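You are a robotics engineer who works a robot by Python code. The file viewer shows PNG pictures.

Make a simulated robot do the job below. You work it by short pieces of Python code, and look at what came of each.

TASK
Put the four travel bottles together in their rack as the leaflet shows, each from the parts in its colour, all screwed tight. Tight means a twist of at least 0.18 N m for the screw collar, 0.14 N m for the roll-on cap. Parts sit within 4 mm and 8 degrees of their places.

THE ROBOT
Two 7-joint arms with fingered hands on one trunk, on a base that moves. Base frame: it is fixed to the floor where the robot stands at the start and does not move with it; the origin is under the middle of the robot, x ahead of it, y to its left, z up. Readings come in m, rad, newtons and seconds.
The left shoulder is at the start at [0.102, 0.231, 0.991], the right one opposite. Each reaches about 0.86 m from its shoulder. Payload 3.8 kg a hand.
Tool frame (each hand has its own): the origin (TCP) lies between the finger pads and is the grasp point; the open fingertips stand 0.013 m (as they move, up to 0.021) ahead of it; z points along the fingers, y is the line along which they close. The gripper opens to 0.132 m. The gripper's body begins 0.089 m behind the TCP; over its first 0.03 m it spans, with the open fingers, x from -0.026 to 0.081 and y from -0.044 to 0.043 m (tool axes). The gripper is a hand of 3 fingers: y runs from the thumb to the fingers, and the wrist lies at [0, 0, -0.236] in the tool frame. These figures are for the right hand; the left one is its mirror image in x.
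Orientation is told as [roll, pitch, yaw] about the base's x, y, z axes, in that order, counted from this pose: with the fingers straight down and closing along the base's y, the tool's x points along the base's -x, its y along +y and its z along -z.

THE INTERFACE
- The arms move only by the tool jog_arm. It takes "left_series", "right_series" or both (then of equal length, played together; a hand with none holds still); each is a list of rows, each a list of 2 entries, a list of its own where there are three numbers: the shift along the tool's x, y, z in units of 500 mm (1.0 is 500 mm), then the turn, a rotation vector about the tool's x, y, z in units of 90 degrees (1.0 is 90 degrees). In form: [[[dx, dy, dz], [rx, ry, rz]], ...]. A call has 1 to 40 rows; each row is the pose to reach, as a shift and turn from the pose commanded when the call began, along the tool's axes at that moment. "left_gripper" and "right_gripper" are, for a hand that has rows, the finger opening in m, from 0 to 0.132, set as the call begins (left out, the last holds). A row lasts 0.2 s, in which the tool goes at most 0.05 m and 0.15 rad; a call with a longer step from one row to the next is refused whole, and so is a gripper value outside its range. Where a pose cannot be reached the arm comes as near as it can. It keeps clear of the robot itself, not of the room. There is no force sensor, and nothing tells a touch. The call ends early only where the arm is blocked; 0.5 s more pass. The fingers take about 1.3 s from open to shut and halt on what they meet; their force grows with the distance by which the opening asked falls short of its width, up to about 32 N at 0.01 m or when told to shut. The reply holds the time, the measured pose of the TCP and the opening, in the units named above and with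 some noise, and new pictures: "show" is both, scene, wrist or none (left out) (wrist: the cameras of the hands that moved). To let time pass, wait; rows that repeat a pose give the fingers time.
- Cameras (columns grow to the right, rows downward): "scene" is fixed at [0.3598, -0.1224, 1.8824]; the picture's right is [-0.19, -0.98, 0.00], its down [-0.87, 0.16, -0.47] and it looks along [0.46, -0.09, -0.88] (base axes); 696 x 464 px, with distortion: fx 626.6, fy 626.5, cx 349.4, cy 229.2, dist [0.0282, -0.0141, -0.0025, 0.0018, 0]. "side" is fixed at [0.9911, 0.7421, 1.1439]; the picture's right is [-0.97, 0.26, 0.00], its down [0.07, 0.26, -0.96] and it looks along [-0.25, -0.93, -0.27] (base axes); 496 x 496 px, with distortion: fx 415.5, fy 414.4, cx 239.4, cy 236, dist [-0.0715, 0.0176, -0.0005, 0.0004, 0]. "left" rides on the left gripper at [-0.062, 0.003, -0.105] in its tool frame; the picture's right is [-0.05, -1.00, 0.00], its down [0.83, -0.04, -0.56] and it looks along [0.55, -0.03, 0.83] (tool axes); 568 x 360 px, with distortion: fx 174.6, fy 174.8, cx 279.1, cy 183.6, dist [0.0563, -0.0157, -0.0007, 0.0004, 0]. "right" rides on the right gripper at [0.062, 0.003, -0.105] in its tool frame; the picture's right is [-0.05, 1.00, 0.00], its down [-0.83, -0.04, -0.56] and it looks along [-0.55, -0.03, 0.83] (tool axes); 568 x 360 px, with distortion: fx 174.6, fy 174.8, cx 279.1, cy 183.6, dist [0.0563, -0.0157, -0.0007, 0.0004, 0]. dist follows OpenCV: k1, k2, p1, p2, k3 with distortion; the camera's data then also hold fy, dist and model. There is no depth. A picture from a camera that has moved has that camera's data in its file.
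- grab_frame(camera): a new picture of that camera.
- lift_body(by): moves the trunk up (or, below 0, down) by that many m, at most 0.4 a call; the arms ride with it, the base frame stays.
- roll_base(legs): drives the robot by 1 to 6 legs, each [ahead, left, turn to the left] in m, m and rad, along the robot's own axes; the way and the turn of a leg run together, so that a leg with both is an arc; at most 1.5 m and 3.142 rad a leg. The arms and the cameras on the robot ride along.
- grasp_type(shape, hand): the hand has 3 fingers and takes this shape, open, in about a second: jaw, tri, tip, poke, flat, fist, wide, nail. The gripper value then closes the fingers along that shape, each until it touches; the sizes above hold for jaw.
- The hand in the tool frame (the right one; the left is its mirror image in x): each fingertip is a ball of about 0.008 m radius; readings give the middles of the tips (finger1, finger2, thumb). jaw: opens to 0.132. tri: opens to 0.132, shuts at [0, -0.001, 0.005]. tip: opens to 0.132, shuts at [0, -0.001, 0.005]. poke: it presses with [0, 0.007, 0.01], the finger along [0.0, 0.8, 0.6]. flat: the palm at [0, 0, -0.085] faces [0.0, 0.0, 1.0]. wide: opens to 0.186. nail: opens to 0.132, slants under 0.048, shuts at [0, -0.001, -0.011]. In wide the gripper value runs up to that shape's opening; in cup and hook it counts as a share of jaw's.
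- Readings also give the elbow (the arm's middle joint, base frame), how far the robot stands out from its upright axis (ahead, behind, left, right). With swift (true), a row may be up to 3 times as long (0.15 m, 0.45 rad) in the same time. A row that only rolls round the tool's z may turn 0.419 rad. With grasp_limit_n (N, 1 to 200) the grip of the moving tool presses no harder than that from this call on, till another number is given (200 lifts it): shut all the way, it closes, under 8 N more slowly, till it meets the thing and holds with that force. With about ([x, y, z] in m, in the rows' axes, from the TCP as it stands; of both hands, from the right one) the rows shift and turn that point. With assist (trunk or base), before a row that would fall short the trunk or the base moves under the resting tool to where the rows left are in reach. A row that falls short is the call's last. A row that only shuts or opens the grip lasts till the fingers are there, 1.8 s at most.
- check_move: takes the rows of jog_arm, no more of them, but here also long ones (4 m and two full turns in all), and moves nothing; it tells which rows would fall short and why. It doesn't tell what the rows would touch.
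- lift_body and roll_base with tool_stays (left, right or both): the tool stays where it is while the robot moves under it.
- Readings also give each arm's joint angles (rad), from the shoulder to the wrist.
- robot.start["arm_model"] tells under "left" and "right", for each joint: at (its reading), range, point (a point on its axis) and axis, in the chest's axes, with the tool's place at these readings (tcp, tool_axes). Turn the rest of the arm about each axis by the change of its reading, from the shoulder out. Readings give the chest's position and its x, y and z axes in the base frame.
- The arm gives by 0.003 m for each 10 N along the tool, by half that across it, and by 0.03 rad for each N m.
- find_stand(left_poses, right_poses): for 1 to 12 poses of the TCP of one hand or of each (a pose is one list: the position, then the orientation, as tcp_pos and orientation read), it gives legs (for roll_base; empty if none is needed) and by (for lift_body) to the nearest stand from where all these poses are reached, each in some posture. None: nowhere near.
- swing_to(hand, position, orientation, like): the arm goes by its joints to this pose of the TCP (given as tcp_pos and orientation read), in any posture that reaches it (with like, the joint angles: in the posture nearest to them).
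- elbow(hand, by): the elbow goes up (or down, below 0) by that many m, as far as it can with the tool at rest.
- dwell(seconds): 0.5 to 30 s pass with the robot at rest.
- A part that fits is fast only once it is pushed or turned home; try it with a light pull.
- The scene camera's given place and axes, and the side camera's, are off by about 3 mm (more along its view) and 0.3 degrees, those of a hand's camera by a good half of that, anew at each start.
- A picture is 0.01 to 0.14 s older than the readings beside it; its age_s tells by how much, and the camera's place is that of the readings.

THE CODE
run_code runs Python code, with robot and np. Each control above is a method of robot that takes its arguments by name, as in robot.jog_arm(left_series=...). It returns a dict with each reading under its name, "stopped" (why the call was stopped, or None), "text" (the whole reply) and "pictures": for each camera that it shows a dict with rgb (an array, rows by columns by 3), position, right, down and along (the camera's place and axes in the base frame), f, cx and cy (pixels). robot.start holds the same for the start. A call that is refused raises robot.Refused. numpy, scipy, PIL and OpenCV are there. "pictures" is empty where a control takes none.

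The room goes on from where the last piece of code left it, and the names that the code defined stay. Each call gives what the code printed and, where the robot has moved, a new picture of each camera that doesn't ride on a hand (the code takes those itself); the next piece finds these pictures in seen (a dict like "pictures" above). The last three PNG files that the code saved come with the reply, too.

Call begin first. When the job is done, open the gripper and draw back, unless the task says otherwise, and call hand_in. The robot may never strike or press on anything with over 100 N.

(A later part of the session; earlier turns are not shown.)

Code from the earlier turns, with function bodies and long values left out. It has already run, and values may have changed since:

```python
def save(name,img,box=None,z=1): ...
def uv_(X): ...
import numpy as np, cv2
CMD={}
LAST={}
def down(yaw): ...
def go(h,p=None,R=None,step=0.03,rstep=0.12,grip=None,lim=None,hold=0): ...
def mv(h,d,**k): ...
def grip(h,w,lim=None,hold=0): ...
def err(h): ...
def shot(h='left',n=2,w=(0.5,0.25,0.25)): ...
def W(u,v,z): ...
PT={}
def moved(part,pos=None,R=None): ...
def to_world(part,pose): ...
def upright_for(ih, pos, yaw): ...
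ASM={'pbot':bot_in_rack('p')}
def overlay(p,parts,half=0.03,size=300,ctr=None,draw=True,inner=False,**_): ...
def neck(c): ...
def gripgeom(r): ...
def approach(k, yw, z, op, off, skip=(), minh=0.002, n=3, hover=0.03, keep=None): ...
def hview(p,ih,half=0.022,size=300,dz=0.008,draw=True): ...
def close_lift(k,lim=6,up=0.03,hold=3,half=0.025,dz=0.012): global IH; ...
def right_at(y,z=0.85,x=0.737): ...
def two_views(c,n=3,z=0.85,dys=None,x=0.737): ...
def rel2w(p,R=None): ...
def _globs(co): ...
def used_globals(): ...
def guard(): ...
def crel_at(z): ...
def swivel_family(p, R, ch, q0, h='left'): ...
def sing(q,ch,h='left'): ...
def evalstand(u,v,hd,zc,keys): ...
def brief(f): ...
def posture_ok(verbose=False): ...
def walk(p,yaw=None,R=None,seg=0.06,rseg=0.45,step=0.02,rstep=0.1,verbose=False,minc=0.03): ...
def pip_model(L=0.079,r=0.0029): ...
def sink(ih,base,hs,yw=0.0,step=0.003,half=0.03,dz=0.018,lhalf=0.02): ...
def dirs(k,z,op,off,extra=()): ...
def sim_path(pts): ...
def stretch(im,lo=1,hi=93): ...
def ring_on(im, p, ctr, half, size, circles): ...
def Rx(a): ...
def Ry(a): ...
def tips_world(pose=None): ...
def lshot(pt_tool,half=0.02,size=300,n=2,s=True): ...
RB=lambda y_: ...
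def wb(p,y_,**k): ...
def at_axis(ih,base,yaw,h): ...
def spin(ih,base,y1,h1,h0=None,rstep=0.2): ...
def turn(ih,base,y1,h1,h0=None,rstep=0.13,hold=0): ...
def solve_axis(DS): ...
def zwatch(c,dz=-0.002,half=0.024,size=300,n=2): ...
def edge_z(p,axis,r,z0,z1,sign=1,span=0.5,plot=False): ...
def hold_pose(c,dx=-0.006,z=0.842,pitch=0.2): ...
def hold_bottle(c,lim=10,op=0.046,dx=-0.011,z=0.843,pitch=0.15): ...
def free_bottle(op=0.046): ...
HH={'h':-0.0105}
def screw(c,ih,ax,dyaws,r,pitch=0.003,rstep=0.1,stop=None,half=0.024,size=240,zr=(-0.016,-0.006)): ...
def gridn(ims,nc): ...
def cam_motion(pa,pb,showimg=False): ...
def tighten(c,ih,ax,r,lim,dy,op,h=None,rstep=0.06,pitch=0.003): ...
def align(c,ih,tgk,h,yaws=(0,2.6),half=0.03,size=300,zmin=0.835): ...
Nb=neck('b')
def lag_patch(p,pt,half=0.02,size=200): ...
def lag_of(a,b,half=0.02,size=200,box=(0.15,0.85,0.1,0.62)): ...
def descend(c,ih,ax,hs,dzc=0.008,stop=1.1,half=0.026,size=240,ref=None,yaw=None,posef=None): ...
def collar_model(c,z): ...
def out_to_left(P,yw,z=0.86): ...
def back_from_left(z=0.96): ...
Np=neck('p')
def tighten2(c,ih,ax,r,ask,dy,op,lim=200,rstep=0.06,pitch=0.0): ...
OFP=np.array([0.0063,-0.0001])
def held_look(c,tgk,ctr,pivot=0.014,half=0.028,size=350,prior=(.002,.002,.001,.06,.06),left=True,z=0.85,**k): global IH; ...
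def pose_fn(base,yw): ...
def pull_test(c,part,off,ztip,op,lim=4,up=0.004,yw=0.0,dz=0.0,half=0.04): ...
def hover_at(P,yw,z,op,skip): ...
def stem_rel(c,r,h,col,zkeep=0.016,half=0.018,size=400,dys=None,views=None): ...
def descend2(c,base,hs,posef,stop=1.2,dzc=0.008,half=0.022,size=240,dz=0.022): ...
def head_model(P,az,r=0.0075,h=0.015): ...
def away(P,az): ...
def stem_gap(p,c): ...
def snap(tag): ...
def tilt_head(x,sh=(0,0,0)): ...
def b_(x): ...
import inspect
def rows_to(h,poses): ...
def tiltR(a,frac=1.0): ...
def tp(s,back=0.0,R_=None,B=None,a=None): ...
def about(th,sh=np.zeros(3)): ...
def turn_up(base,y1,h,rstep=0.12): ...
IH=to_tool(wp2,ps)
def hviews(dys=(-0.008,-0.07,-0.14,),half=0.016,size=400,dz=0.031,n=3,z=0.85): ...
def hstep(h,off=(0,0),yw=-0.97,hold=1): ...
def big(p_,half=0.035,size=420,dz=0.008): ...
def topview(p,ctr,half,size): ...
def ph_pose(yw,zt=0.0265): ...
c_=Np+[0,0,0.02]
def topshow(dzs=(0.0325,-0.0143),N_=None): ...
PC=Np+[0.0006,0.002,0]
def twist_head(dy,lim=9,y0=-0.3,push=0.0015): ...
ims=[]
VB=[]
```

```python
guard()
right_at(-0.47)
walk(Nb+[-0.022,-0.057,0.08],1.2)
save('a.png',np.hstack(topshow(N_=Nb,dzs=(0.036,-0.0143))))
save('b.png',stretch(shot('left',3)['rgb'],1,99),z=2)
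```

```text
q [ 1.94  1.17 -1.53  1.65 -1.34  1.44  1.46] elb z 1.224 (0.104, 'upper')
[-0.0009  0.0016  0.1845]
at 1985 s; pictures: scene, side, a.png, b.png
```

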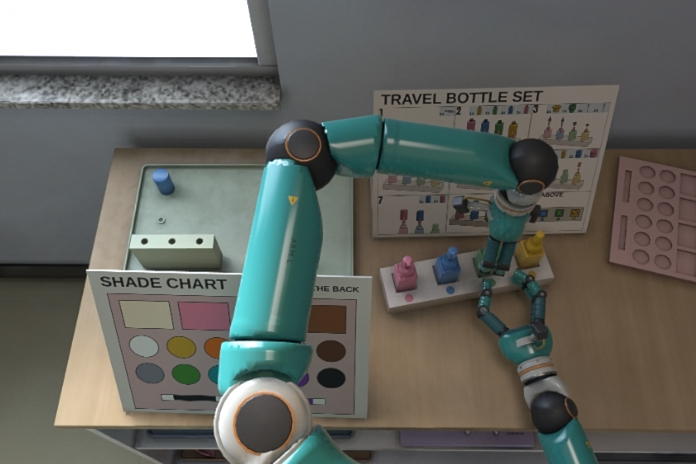

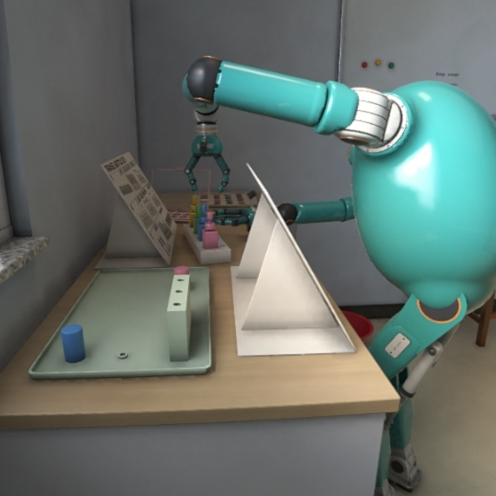

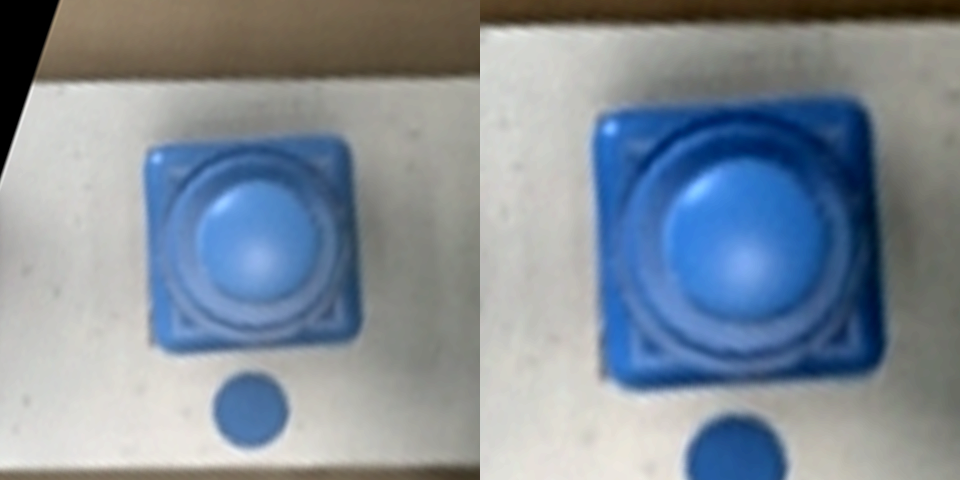

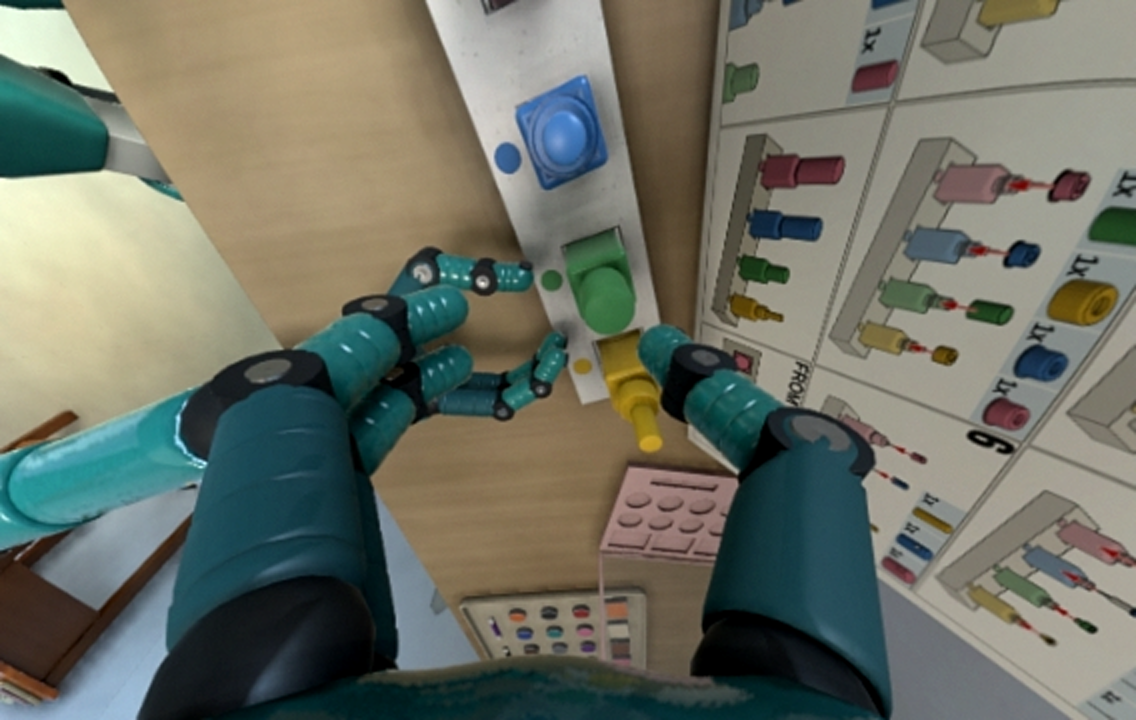

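```python
guard()
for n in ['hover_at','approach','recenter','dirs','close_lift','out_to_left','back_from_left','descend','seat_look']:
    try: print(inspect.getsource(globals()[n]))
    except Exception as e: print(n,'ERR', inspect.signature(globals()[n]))
print(gripgeom(0.0159),PT['pcap']['pos'],PT['pcap']['prims'],PT['bcap']['pos'],PT['bcap']['prims'],uv_(PT['pcap']['pos']))
grip('left',0.05,lim=200)
walk(Np+[0.01,0,0.087],0.3)
walk(W(0.86,-0.12,0.965),0.0)
walk(W(0.90,-0.02,0.955),0.0)
dirs('pcap',0.822,0.05,(0.0004,0.0013))
```

```text
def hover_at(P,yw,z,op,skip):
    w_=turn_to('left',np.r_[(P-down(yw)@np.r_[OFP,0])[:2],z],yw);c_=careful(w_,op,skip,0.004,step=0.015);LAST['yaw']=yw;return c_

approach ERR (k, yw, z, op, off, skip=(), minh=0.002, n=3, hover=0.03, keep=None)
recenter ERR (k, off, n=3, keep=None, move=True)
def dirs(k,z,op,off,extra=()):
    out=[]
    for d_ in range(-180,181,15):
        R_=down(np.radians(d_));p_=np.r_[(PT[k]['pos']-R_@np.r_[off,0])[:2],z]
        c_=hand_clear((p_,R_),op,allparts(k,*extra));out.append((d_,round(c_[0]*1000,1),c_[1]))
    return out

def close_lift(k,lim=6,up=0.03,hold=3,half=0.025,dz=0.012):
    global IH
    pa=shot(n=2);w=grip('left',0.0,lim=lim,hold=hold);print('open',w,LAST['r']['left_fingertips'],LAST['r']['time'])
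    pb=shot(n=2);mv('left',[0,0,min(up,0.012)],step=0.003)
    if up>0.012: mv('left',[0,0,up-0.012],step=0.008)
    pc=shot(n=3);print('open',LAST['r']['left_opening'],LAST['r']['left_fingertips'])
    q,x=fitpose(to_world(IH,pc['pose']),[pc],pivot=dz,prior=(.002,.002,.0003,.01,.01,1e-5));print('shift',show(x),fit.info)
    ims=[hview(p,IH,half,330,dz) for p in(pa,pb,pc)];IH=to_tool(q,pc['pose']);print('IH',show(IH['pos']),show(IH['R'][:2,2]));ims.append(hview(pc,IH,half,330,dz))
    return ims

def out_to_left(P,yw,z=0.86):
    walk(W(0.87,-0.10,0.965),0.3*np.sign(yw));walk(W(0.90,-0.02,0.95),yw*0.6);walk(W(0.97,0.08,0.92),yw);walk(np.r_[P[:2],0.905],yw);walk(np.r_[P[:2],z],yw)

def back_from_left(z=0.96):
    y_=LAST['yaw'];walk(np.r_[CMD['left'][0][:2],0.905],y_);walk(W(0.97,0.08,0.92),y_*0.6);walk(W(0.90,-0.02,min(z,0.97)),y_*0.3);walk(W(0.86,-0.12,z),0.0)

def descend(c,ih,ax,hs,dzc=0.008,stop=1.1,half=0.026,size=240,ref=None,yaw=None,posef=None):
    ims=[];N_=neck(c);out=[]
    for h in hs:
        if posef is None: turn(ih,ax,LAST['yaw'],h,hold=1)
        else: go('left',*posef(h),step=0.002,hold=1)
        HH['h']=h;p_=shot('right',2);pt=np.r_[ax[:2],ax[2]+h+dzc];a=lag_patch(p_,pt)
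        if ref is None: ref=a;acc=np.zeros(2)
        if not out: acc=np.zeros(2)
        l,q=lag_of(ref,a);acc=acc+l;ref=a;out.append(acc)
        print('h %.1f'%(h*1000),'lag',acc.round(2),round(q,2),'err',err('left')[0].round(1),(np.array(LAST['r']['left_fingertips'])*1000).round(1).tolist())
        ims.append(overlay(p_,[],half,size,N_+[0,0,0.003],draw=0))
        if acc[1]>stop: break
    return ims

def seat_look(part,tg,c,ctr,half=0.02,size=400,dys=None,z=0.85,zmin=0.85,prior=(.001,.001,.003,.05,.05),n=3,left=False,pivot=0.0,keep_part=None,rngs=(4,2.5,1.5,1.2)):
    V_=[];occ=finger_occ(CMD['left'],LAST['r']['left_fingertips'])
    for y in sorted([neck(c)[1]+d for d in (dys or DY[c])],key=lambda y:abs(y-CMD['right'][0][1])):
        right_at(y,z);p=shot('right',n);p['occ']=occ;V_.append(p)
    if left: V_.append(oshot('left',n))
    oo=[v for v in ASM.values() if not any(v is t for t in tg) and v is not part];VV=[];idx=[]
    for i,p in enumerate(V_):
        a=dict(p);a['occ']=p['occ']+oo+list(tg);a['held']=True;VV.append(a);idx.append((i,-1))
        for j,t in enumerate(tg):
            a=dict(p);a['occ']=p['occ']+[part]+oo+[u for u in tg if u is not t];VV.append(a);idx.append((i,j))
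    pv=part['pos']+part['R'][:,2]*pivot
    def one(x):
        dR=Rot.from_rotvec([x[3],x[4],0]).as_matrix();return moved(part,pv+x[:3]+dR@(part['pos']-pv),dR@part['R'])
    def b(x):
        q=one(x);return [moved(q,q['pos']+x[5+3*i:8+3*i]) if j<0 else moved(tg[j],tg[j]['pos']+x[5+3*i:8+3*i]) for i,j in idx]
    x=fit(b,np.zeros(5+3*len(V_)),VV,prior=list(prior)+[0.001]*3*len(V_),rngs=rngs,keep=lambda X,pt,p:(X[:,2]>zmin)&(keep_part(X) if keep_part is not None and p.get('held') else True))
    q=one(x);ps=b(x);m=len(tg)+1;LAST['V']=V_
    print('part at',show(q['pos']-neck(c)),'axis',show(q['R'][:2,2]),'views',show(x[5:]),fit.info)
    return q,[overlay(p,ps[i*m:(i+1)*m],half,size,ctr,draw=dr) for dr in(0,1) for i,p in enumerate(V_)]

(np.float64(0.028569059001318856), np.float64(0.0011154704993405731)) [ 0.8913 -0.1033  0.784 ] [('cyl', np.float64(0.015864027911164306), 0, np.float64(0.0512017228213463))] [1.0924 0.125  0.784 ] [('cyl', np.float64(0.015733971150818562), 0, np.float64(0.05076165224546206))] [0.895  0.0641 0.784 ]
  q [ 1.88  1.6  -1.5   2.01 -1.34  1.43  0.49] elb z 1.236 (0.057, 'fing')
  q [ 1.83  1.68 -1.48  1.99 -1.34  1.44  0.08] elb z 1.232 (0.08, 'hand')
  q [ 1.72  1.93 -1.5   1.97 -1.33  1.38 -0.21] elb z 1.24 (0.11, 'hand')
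at 1993 s; pictures: scene, side
```

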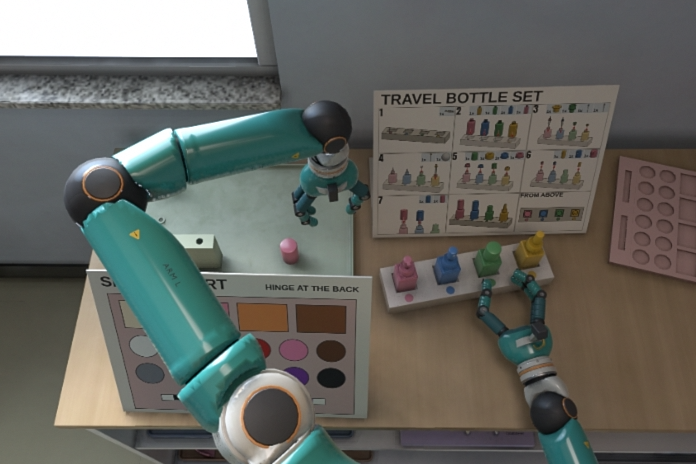

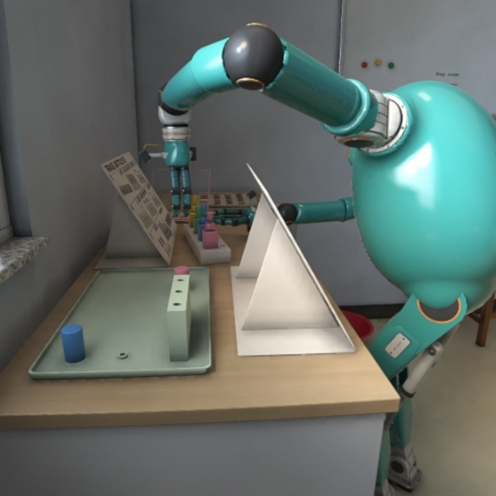

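```python
guard()
print(dirs('pcap',0.828,0.05,(0.0004,0.0013)))
sim_path([(np.r_[PT['pcap']['pos'][:2],0.90],0.0),(np.r_[PT['pcap']['pos'][:2],0.826],0.0)])
walk(np.r_[PT['pcap']['pos'][:2],0.885],0.0)
l=shot('left',3)
save('a.png',np.hstack([overlay(l,[PT['pcap']],0.045,450,PT['pcap']['pos']+[0,0,0.03]),stretch(overlay(l,[],0.045,450,PT['pcap']['pos']+[0,0,0.03],draw=0),1,99)]))
save('b.png',stretch(l['rgb'],1,99),z=2)
```

```text
[(-180, 38.4, 'chart'), (-165, 40.8, 'rimF'), (-150, 34.0, 'rimF'), (-135, 29.2, 'rimF'), (-120, 26.5, 'rimF'), (-105, 25.4, 'rimF'), (-90, 25.7, 'rimF'), (-75, 27.6, 'rimF'), (-60, 31.4, 'rimF'), (-45, 37.2, 'rimF'), (-30, 44.9, 'rimF'), (-15, 46.7, 'rimF'), (0, 39.6, 'rimF'), (15, 33.2, 'rimF'), (30, 28.7, 'rimF'), (45, 26.1, 'rimF'), (60, 25.2, 'rimF'), (75, 25.8, 'rimF'), (90, 25.3, 'rimF'), (105, 25.2, 'rimF'), (120, 26.6, 'rimF'), (135, 29.9, 'rimF'), (150, 35.1, 'rimF'), (165, 37.8, 'chart'), (180, 38.4, 'chart')]
[0.895 0.064 0.9  ] [ 1.61  2.11 -1.64  2.02 -1.37  1.17 -0.39] 0.0 1.246 (0.103, 'hand')
[0.895 0.064 0.826] [ 1.51  2.   -1.77  1.99 -1.45  0.95 -0.34] 0.0 1.233 (0.076, 'fore')
  q [ 1.66  2.09 -1.74  2.02 -1.4   1.13 -0.38] elb z 1.241 (0.101, 'fore')
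at 1995 s; pictures: scene, side, a.png, b.png
```

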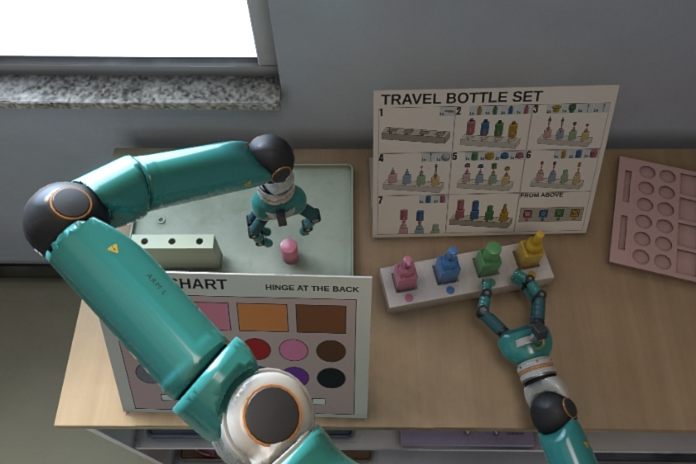

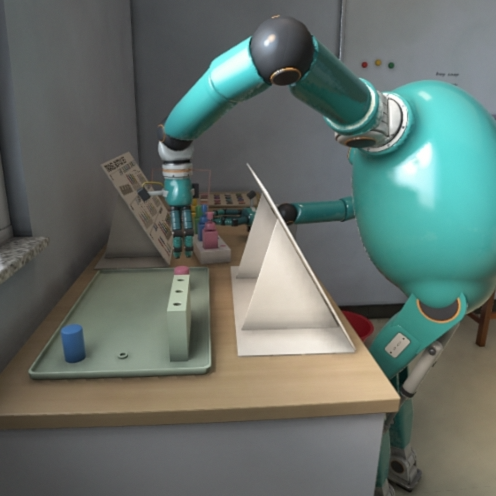

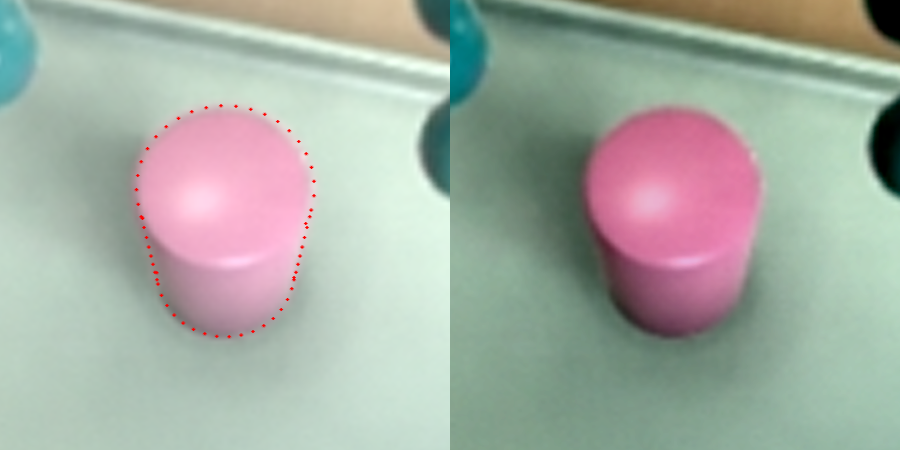

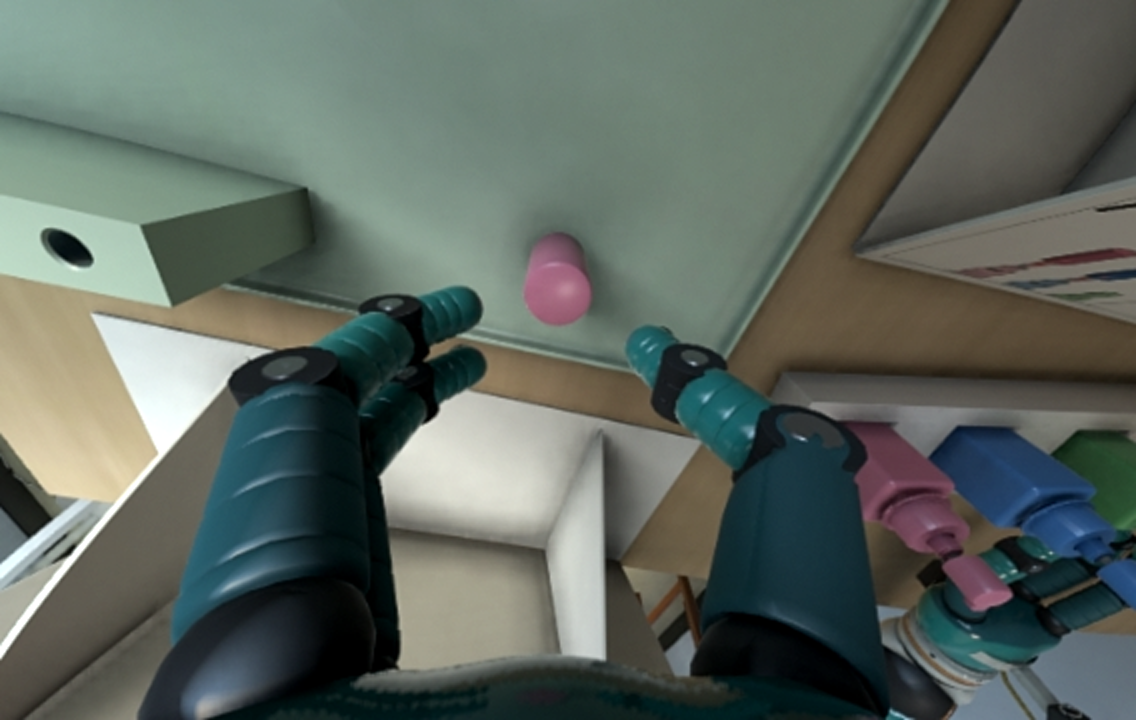

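```python
guard()
out=approach('pcap',0.0,0.8267,0.046,(0.0004,0.0013))
print(type(out), posture_ok(True))
l=shot('left',2)
save('a.png',np.hstack([hview(l,IH,0.045,450,0.03)]))
print(IH['pos'],IH['R'][:,2])
```

```text
clear (0.0601, 'rimF')
hover [-0.41 -0.05] ([58], 0.18)
clear (0.039, 'rimF')
in tool [ 0.81  0.33 42.69] ([58], 0.13) err [-0.4  1.3 -0.5]
  q [ 1.55  1.99 -1.81  1.98 -1.46  0.95 -0.34] elb z 1.232 (0.076, 'fore')
<class 'tuple'> (True, (0.076, 'fore'))
[0.0056 0.001  0.0143] [ 0.0459  0.0091 -0.9989]
at 1998 s; pictures: scene, side, a.png
```

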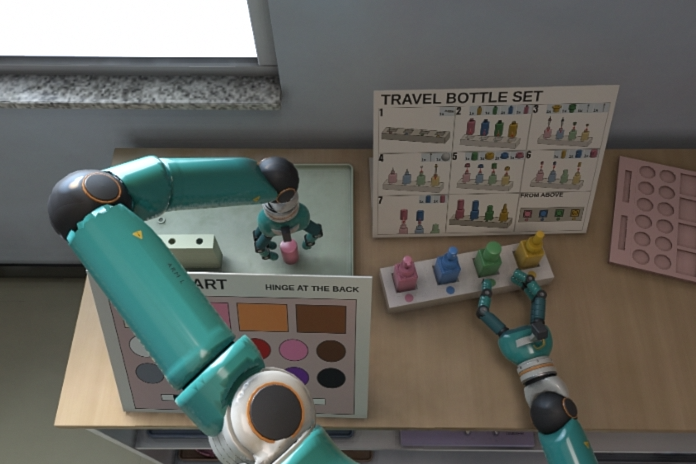

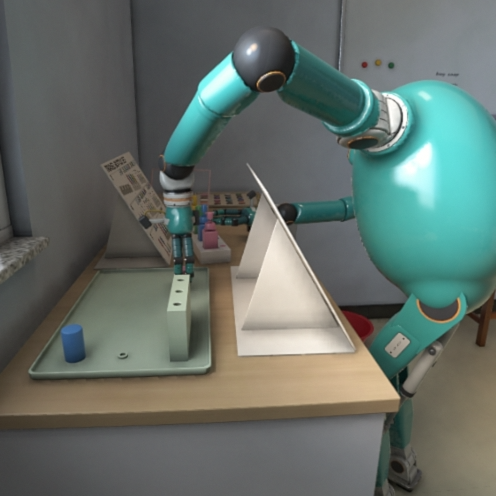

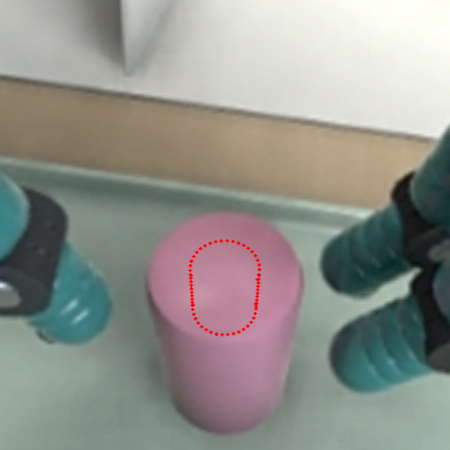

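```python
guard()
print([type(o) for o in out])
IH=[o for o in out if isinstance(o,dict) and 'prims' in o][0];print(IH['pos'],IH['R'][:,2],IH['prims'])
assert abs(IH['pos'][2]-0.0427)<0.002
ims=close_lift('pcap',lim=8,up=0.04,half=0.04,dz=0.03)
save('a.png',np.hstack(ims))
```

```text
[<class 'dict'>, <class 'dict'>, <class 'dict'>]
[0.0004 0.0013 0.0427] [-0.      0.0002 -1.    ] [('cyl', np.float64(0.015864027911164306), 0, np.float64(0.0512017228213463))]
open 0.0255 [[-0.0121, 0.0196, 0.0047], [0.0121, 0.0213, 0.0053], [-0.0004, -0.0208, 0.0045]] 2000.1
open 0.0255 [[-0.0121, 0.0196, 0.0047], [0.0121, 0.0213, 0.0053], [-0.0004, -0.0208, 0.0045]]
shift [-0.22  0.85 -0.2  -2.36 13.29 -0.  ] ([41], 0.12)
IH [ 1.02  2.08 42.88] [-13.3   2.5]
at 2002 s; pictures: scene, side, a.png
```

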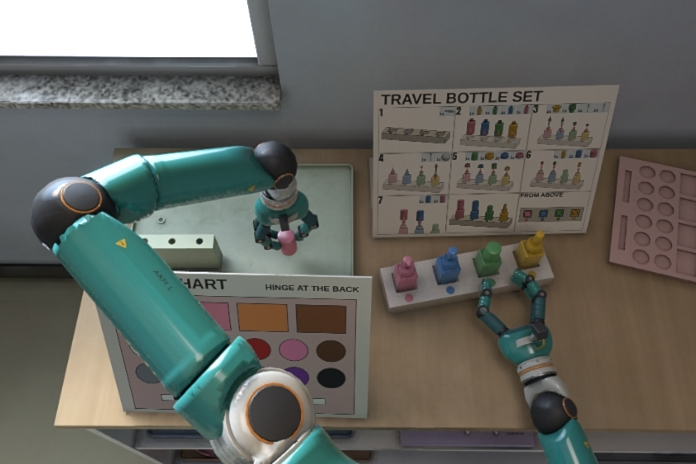

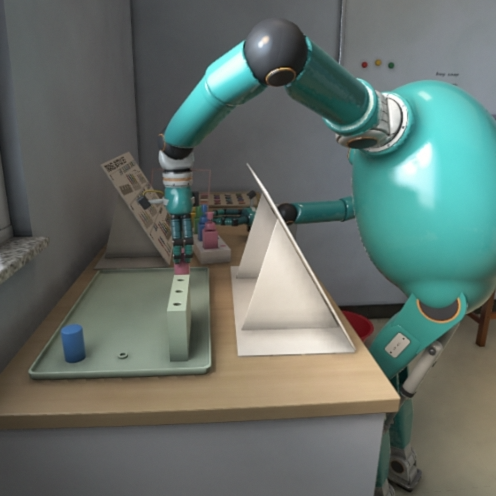

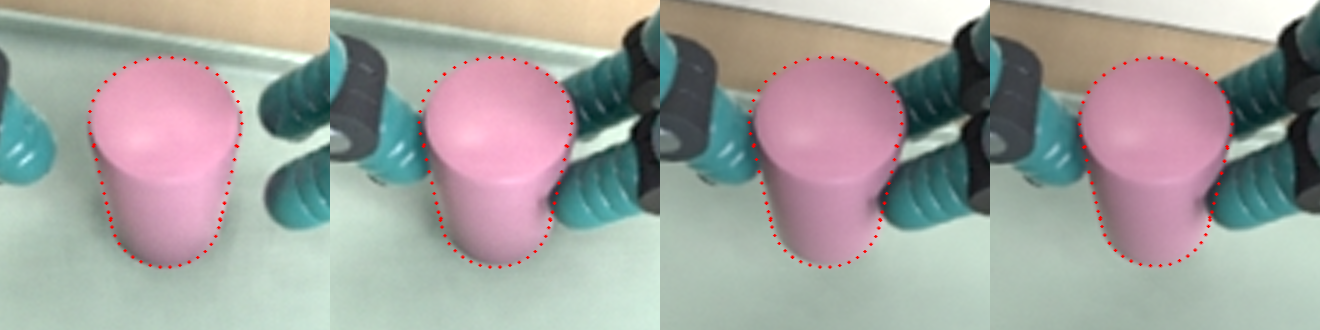

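```python
guard()
walk(np.r_[CMD['left'][0][:2],0.94],0.0)
walk(W(0.90,-0.02,0.965),0.0)
walk(W(0.86,-0.12,0.975),0.0)
BASE=Np+[0.0008,0.0016,0]
ps=upright_for(IH,BASE+[0,0,0.05],0.0);walk(ps[0],R=ps[1]);LAST['yaw']=0.0
pf=pose_fn(BASE,0.0)
go('left',*pf(0.037),step=0.005,hold=1)
def capviews(c,dys,half=0.035,size=420,dz=0.022,n=3,z=0.85):
    N_=neck(c);V_=two_views(c,n=n,dys=dys,z=z);V_=sorted(V_,key=lambda p:-p['pose'][0][1]);wp=to_world(IH,CMD['left']);c_=N_+[0,0,dz]
    col=moved(ASM[c+'col'],np.r_[BASE[:2],ASM[c+'col']['pos'][2]])
    ims=[overlay(p,[wp,col],half,size,c_) for p in V_];ims2=[stretch(overlay(p,[],half,size,c_,draw=0),1,99) for p in V_]
    save('a.png',np.vstack([np.hstack(ims),np.hstack(ims2)]));print([np.degrees(np.arctan2(*(c_-p['position'])[1::-1])).round(1) for p in V_],err('left')[0].round(1))
    return V_
V3=capviews('p',(-0.008,-0.07,-0.16))
print(ASM['pcol']['prims'],ASM['pcol']['pos']-Np)
```

```text
q [ 1.72  2.14 -1.61  2.02 -1.33  1.31 -0.4 ] elb z 1.248 (0.103, 'hand')
  q [ 1.75  1.93 -1.49  1.96 -1.32  1.41 -0.21] elb z 1.24 (0.113, 'hand')
  q [ 1.79  1.68 -1.4   1.98 -1.33  1.48  0.09] elb z 1.233 (0.081, 'fing')
  q [ 1.84  1.58 -1.43  2.03 -1.35  1.47  0.23] elb z 1.231 (0.058, 'fing')
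[np.float64(5.4), np.float64(25.9), np.float64(46.5)] [-0.3 -1.   0.7]
[('cyl', 0.0125, 0.002, 0.0158), ('cyl', 0.016, 0, 0.002)] [-0.0001 -0.0003 -0.0104]
at 2013 s; pictures: scene, side, a.png
```

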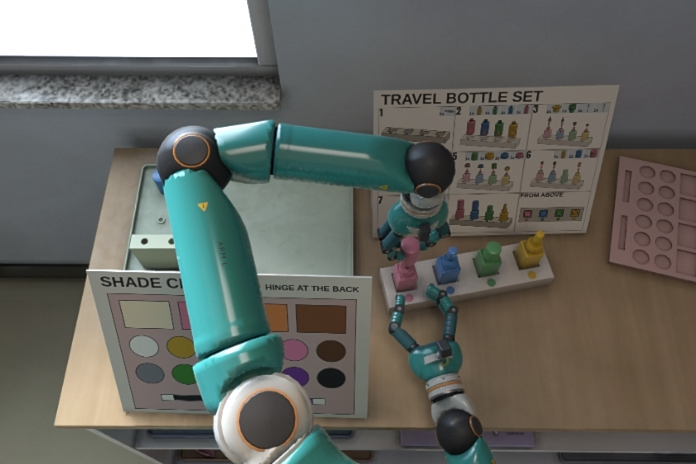

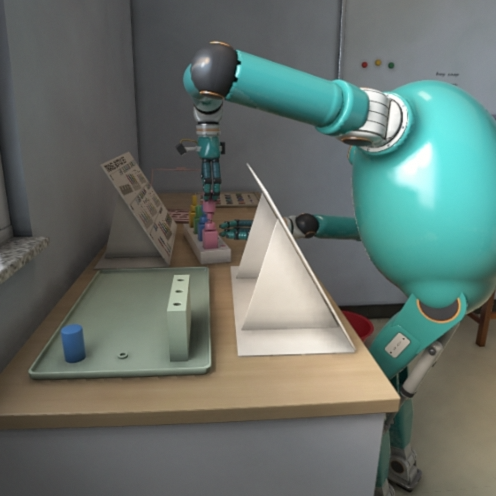

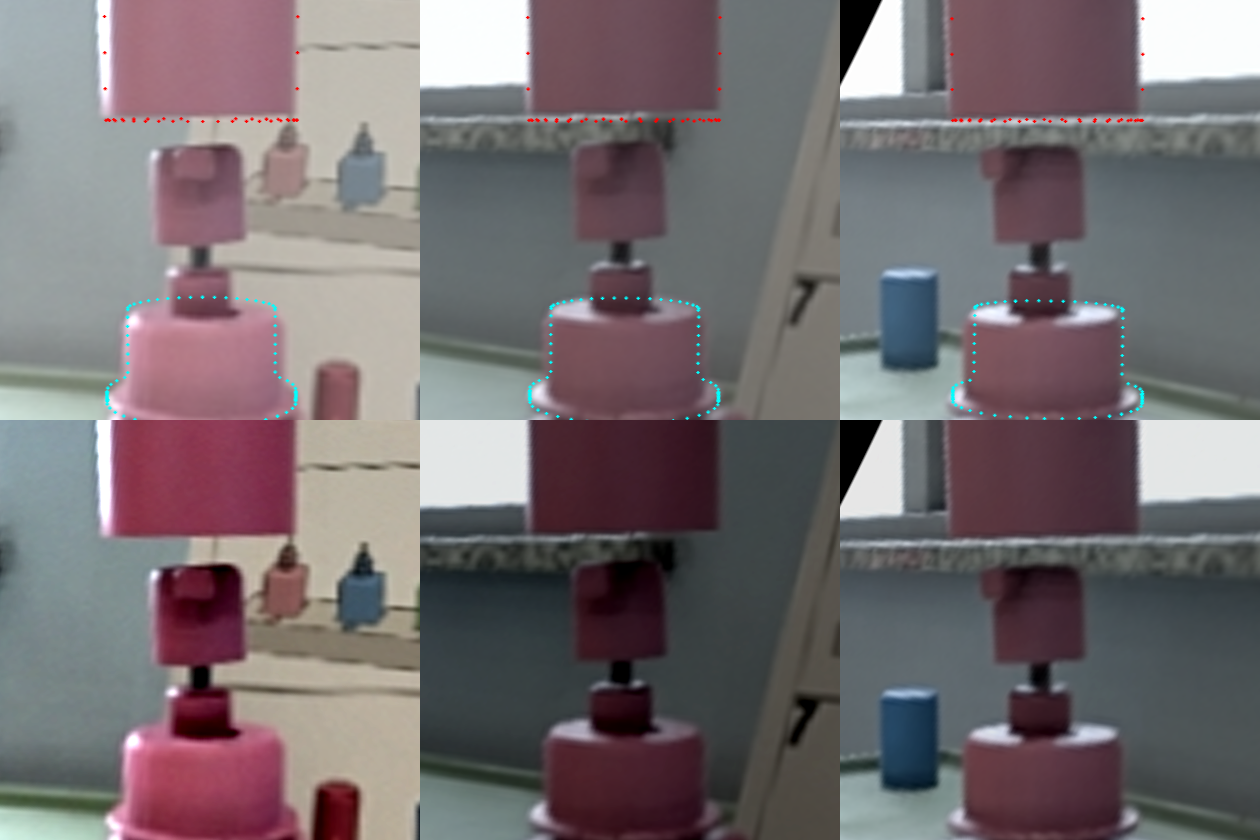

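```python
guard()
BASE=Np+[-0.0003,0.0006,0];pf=pose_fn(BASE,0.0)
go('left',*pf(0.037),step=0.002,hold=1)
ims=descend('p',IH,BASE,[0.035,0.031,0.027,0.02,0.0095],dzc=0.004,stop=1.5,half=0.04,size=260,posef=pf)
save('b.png',np.hstack(ims))
V3=capviews('p',(-0.008,-0.07,-0.16),half=0.026,dz=0.008)
```

```text
h 35.0 lag [ 0.01 -0.01] 1.0 err [-0.7  0.5 -0.4] [[-12.1, 19.6, 4.7], [12.1, 21.3, 5.3], [0.6, -21.4, 3.6]]
h 31.0 lag [-0.15  1.64] 0.31 err [-0.6  0.7  0.4] [[-12.1, 19.6, 4.7], [12.1, 21.3, 5.3], [0.6, -21.4, 3.6]]
[np.float64(5.5), np.float64(26.0), np.float64(46.6)] [-0.5  0.7  0.3]
at 2016 s; pictures: scene, side, b.png, a.png
```

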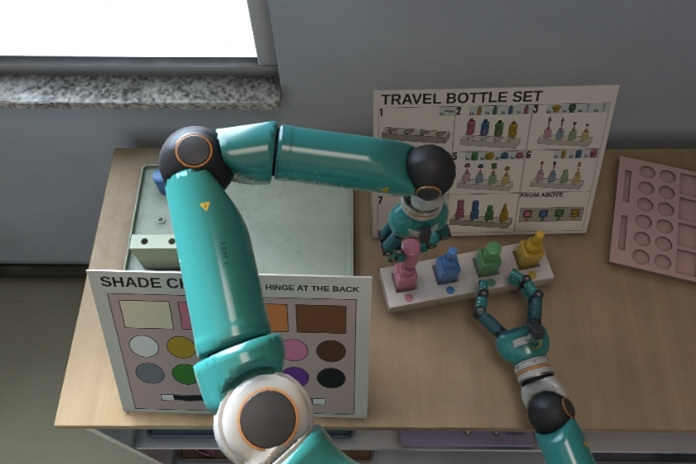

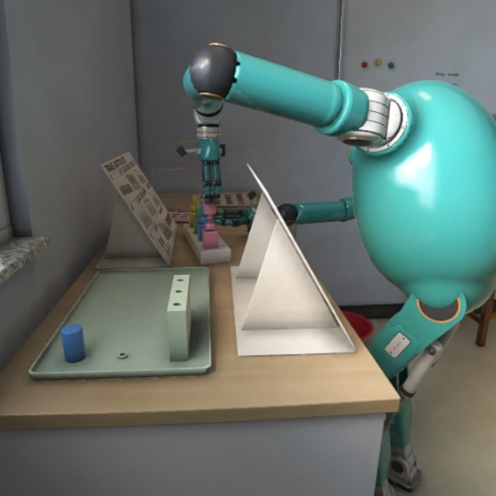

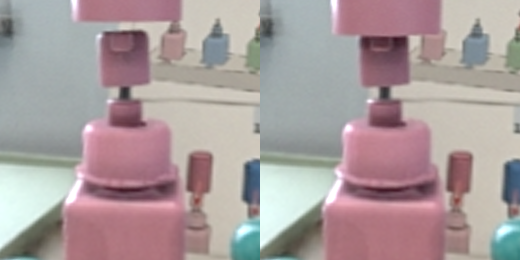

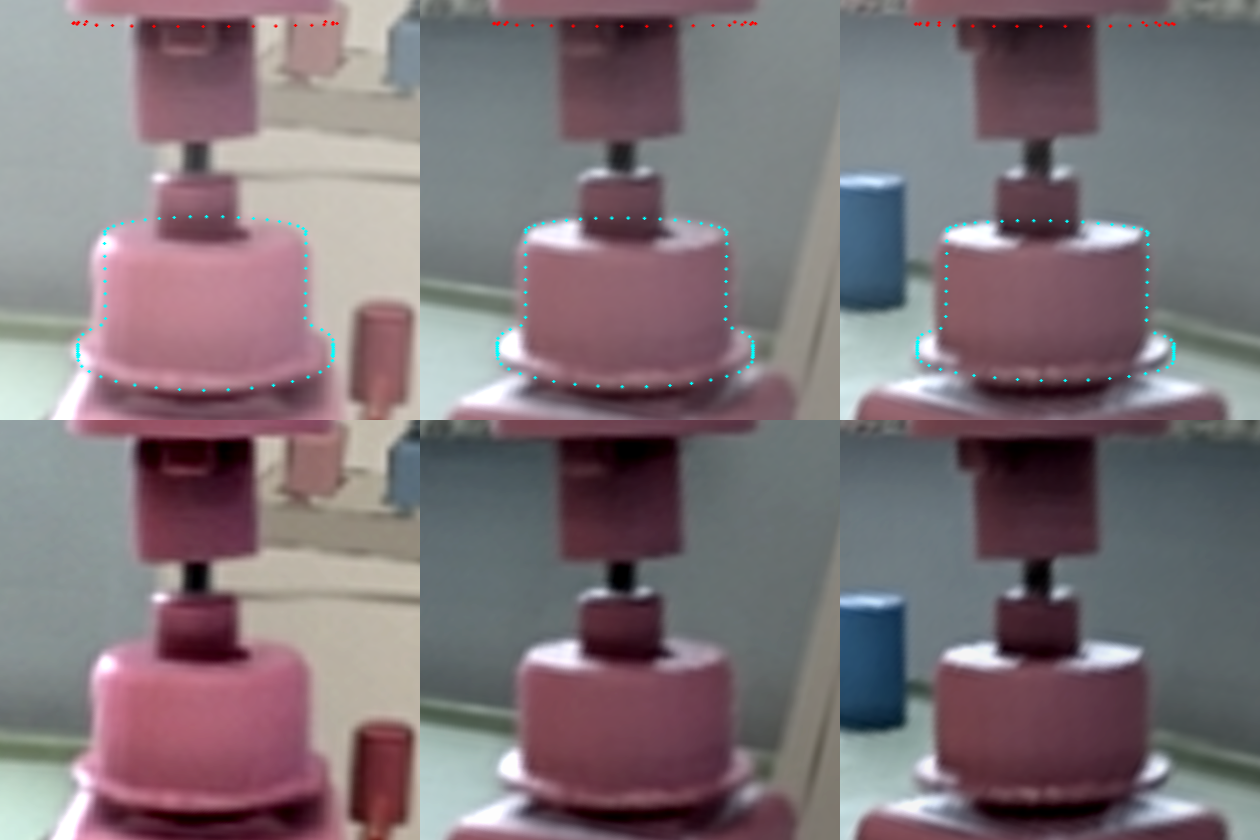

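```python
guard()
right_at(Np[1]-0.008)
def cstep(c,h,off=(0,0),yw=0.0,step=0.002,half=0.04,size=300,dz=0.018):
    go('left',*upright_for(IH,BASE+[off[0],off[1],h],yw),step=step,rstep=0.03,hold=1);HH['h']=h
    p_=shot('right',2);e=err('left')[0];wp=to_world(IH,CMD['left'])
    print('h %.1f'%(h*1000),'err',e.round(1),(np.array(LAST['r']['left_fingertips'])*1000).round(1).tolist())
    return overlay(p_,[wp],half,size,neck(c)+[0,0,dz]),e
ims=[]
for h in (0.027,0.02,0.0085):
    im,e=cstep('p',h);ims.append(im)
    if e[2]>2: break
save('b.png',np.hstack(ims))
V3=capviews('p',(-0.008,-0.07,-0.16),half=0.026,dz=0.008)
```

```text
h 27.0 err [-0.8  1.5  0.7] [[-12.1, 19.6, 4.7], [12.1, 21.3, 5.3], [0.6, -21.4, 3.6]]
h 20.0 err [ 0.4  1.5 -0.4] [[-12.1, 19.6, 4.7], [12.1, 21.3, 5.3], [0.6, -21.4, 3.6]]
h 8.5 err [-1.   2.  -0.9] [[-12.1, 19.6, 4.7], [12.1, 21.3, 5.3], [0.6, -21.4, 3.6]]
[np.float64(5.6), np.float64(26.1), np.float64(46.8)] [-0.9  1.8 -0.7]
at 2023 s; pictures: scene, side, b.png, a.png
```

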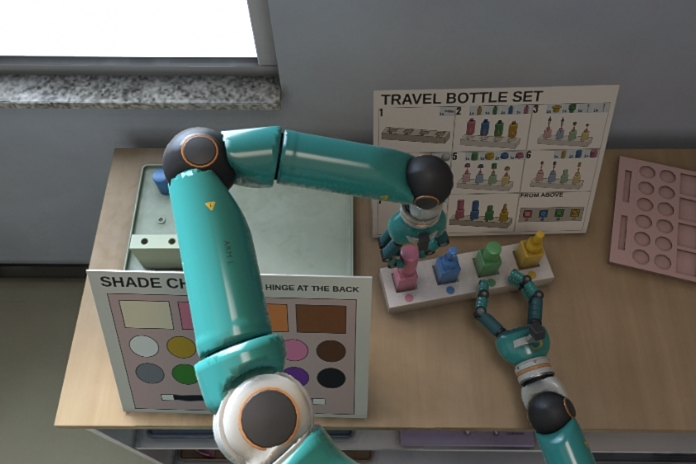

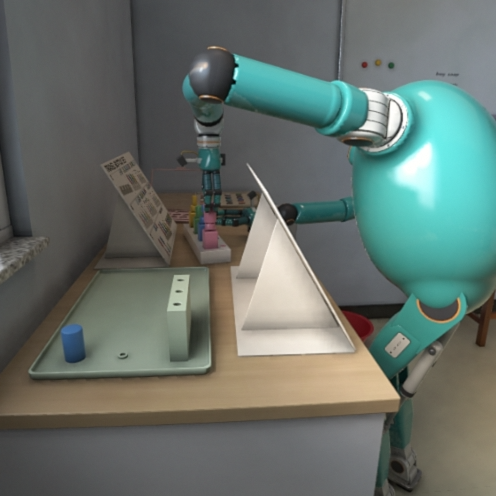

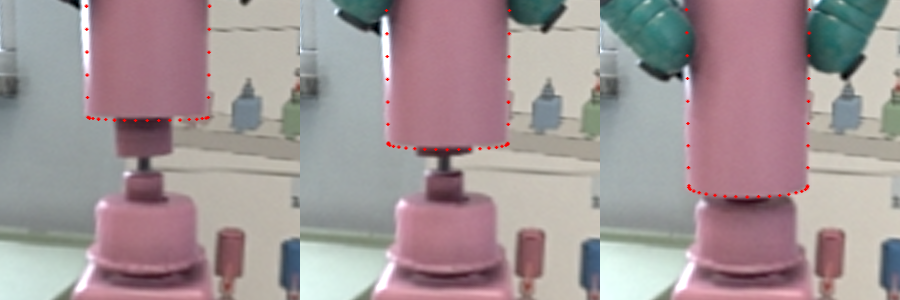

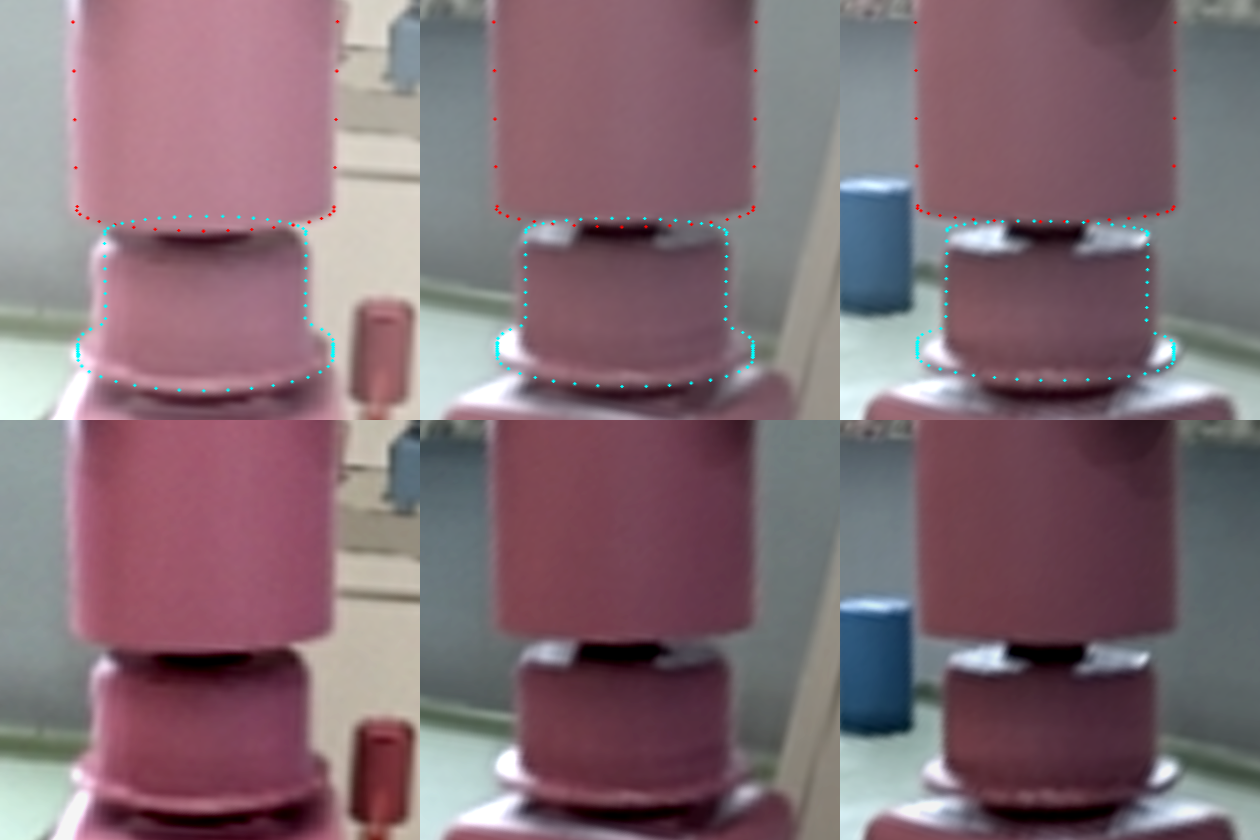

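```python
guard()
right_at(Np[1]-0.008)
BASE=BASE+[0.0003,0,0]
grip('left',0.0,lim=13,hold=2)
ims=[]
for h in (0.006,0.004,0.002,0.0,-0.002,-0.004,-0.006,-0.008):
    im,e=cstep('p',h,step=0.001,half=0.036,dz=0.012);ims.append(im)
    if e[2]>3: break
save('a.png',gridn(ims,4))
```

```text
h 6.0 err [-0.4  0.8 -0.9] [[-12.3, 18.1, 4.6], [11.6, 19.7, 5.7], [0.4, -20.5, 4.6]]
h 4.0 err [-1.5  0.1 -0.5] [[-12.3, 18.1, 4.6], [11.6, 19.7, 5.7], [0.4, -20.5, 4.6]]
h 2.0 err [ 0.1 -0.6  0.7] [[-12.3, 18.1, 4.6], [11.6, 19.7, 5.7], [0.4, -20.5, 4.6]]
h 0.0 err [-1.  1.  0.] [[-12.3, 18.1, 4.6], [11.6, 19.7, 5.7], [0.4, -20.5, 4.6]]
h -2.0 err [-0.3  0.1 -1.3] [[-12.3, 18.1, 4.6], [11.6, 19.7, 5.7], [0.4, -20.5, 4.6]]
h -4.0 err [-0.5 -0.9 -0.4] [[-12.3, 18.1, 4.6], [11.6, 19.7, 5.7], [0.4, -20.5, 4.6]]
h -6.0 err [-0.7  0.4  0.3] [[-12.3, 18.1, 4.6], [11.6, 19.7, 5.7], [0.4, -20.5, 4.6]]
h -8.0 err [ 0.3  1.  -0.1] [[-12.3, 18.1, 4.6], [11.6, 19.7, 5.7], [0.4, -20.5, 4.6]]
at 2031 s; pictures: scene, side, a.png
```

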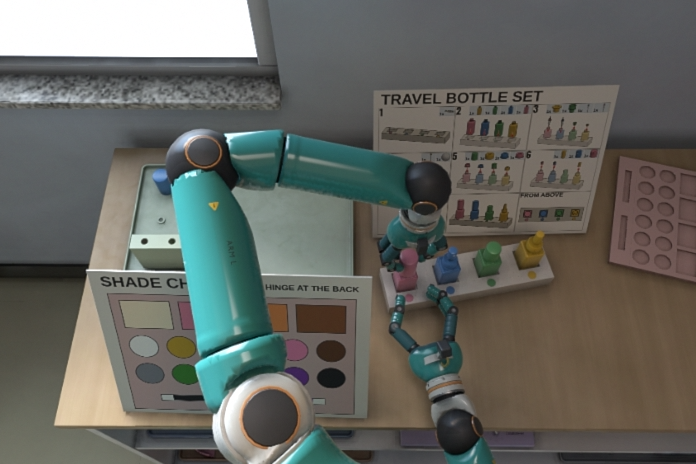

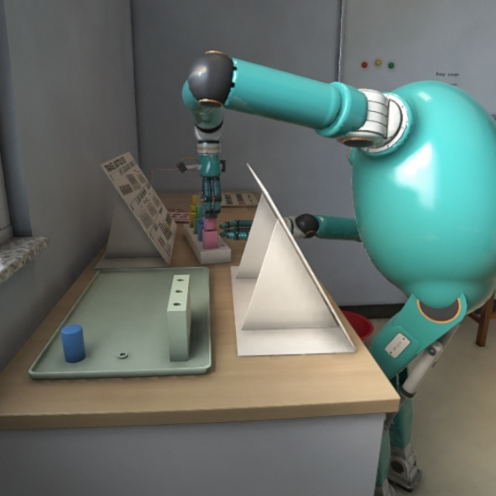

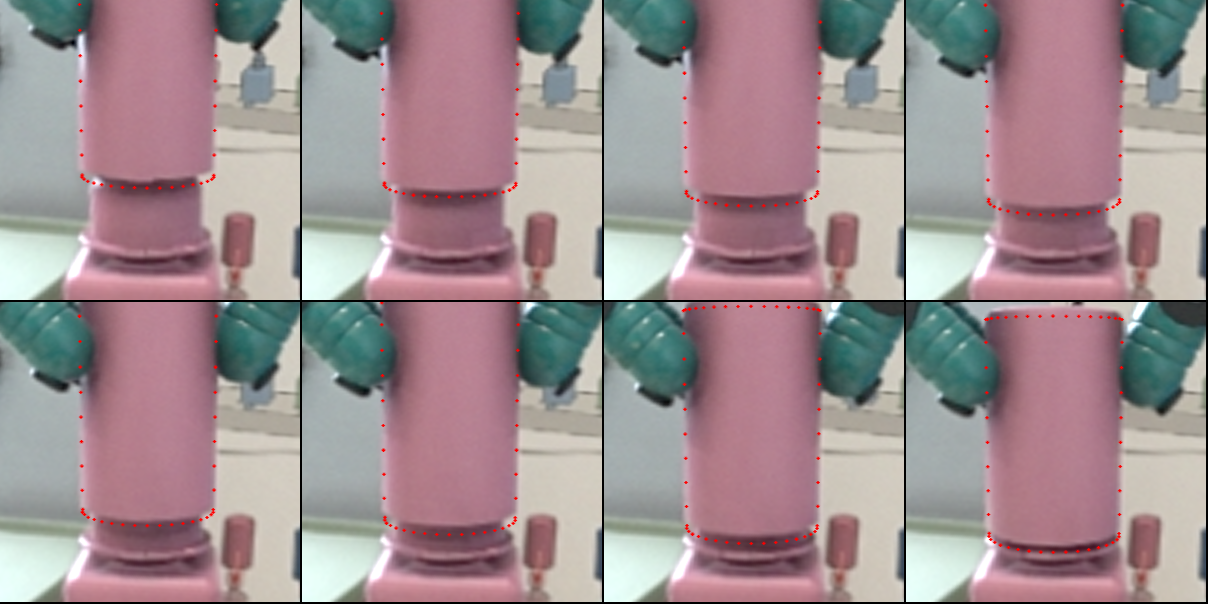

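```python
guard()
ims=[]
for h in (-0.0095,-0.011,-0.012,-0.013,-0.014,-0.015,-0.016,-0.017):
    im,e=cstep('p',h,step=0.001,half=0.024,dz=-0.004);ims.append(overlay(shot('right',2),[],0.024,300,Np+[0,0,-0.004],draw=0))
    if e[2]>4.5: break
save('a.png',gridn(ims,4))
```

```text
h -9.5 err [-0.  -0.8 -0.4] [[-12.3, 18.1, 4.6], [11.6, 19.7, 5.7], [0.4, -20.5, 4.6]]
h -11.0 err [ 0.3  0.4 -0.7] [[-12.3, 18.1, 4.6], [11.6, 19.7, 5.7], [0.4, -20.5, 4.6]]
h -12.0 err [0.4 0.4 0.1] [[-11.9, 19.9, 5.1], [11.6, 19.7, 5.7], [0.4, -20.5, 4.6]]
h -13.0 err [0.6 0.5 0.9] [[-11.9, 19.9, 5.1], [11.6, 19.7, 5.7], [0.4, -20.5, 4.6]]
h -14.0 err [0.6 0.4 1.9] [[-11.9, 19.9, 5.1], [11.6, 19.7, 5.7], [0.4, -20.5, 4.6]]
h -15.0 err [-0.3  0.8  3.7] [[-11.9, 19.9, 5.1], [11.6, 19.7, 5.7], [0.4, -20.5, 4.6]]
h -16.0 err [-0.3  0.6  4.4] [[-11.9, 19.9, 5.1], [11.6, 19.7, 5.7], [0.4, -20.5, 4.6]]
h -17.0 err [-0.3  0.4  5.2] [[-11.9, 19.9, 5.1], [11.2, 19.9, 3.9], [0.4, -20.5, 4.6]]
at 2036 s; pictures: scene, side, a.png
```

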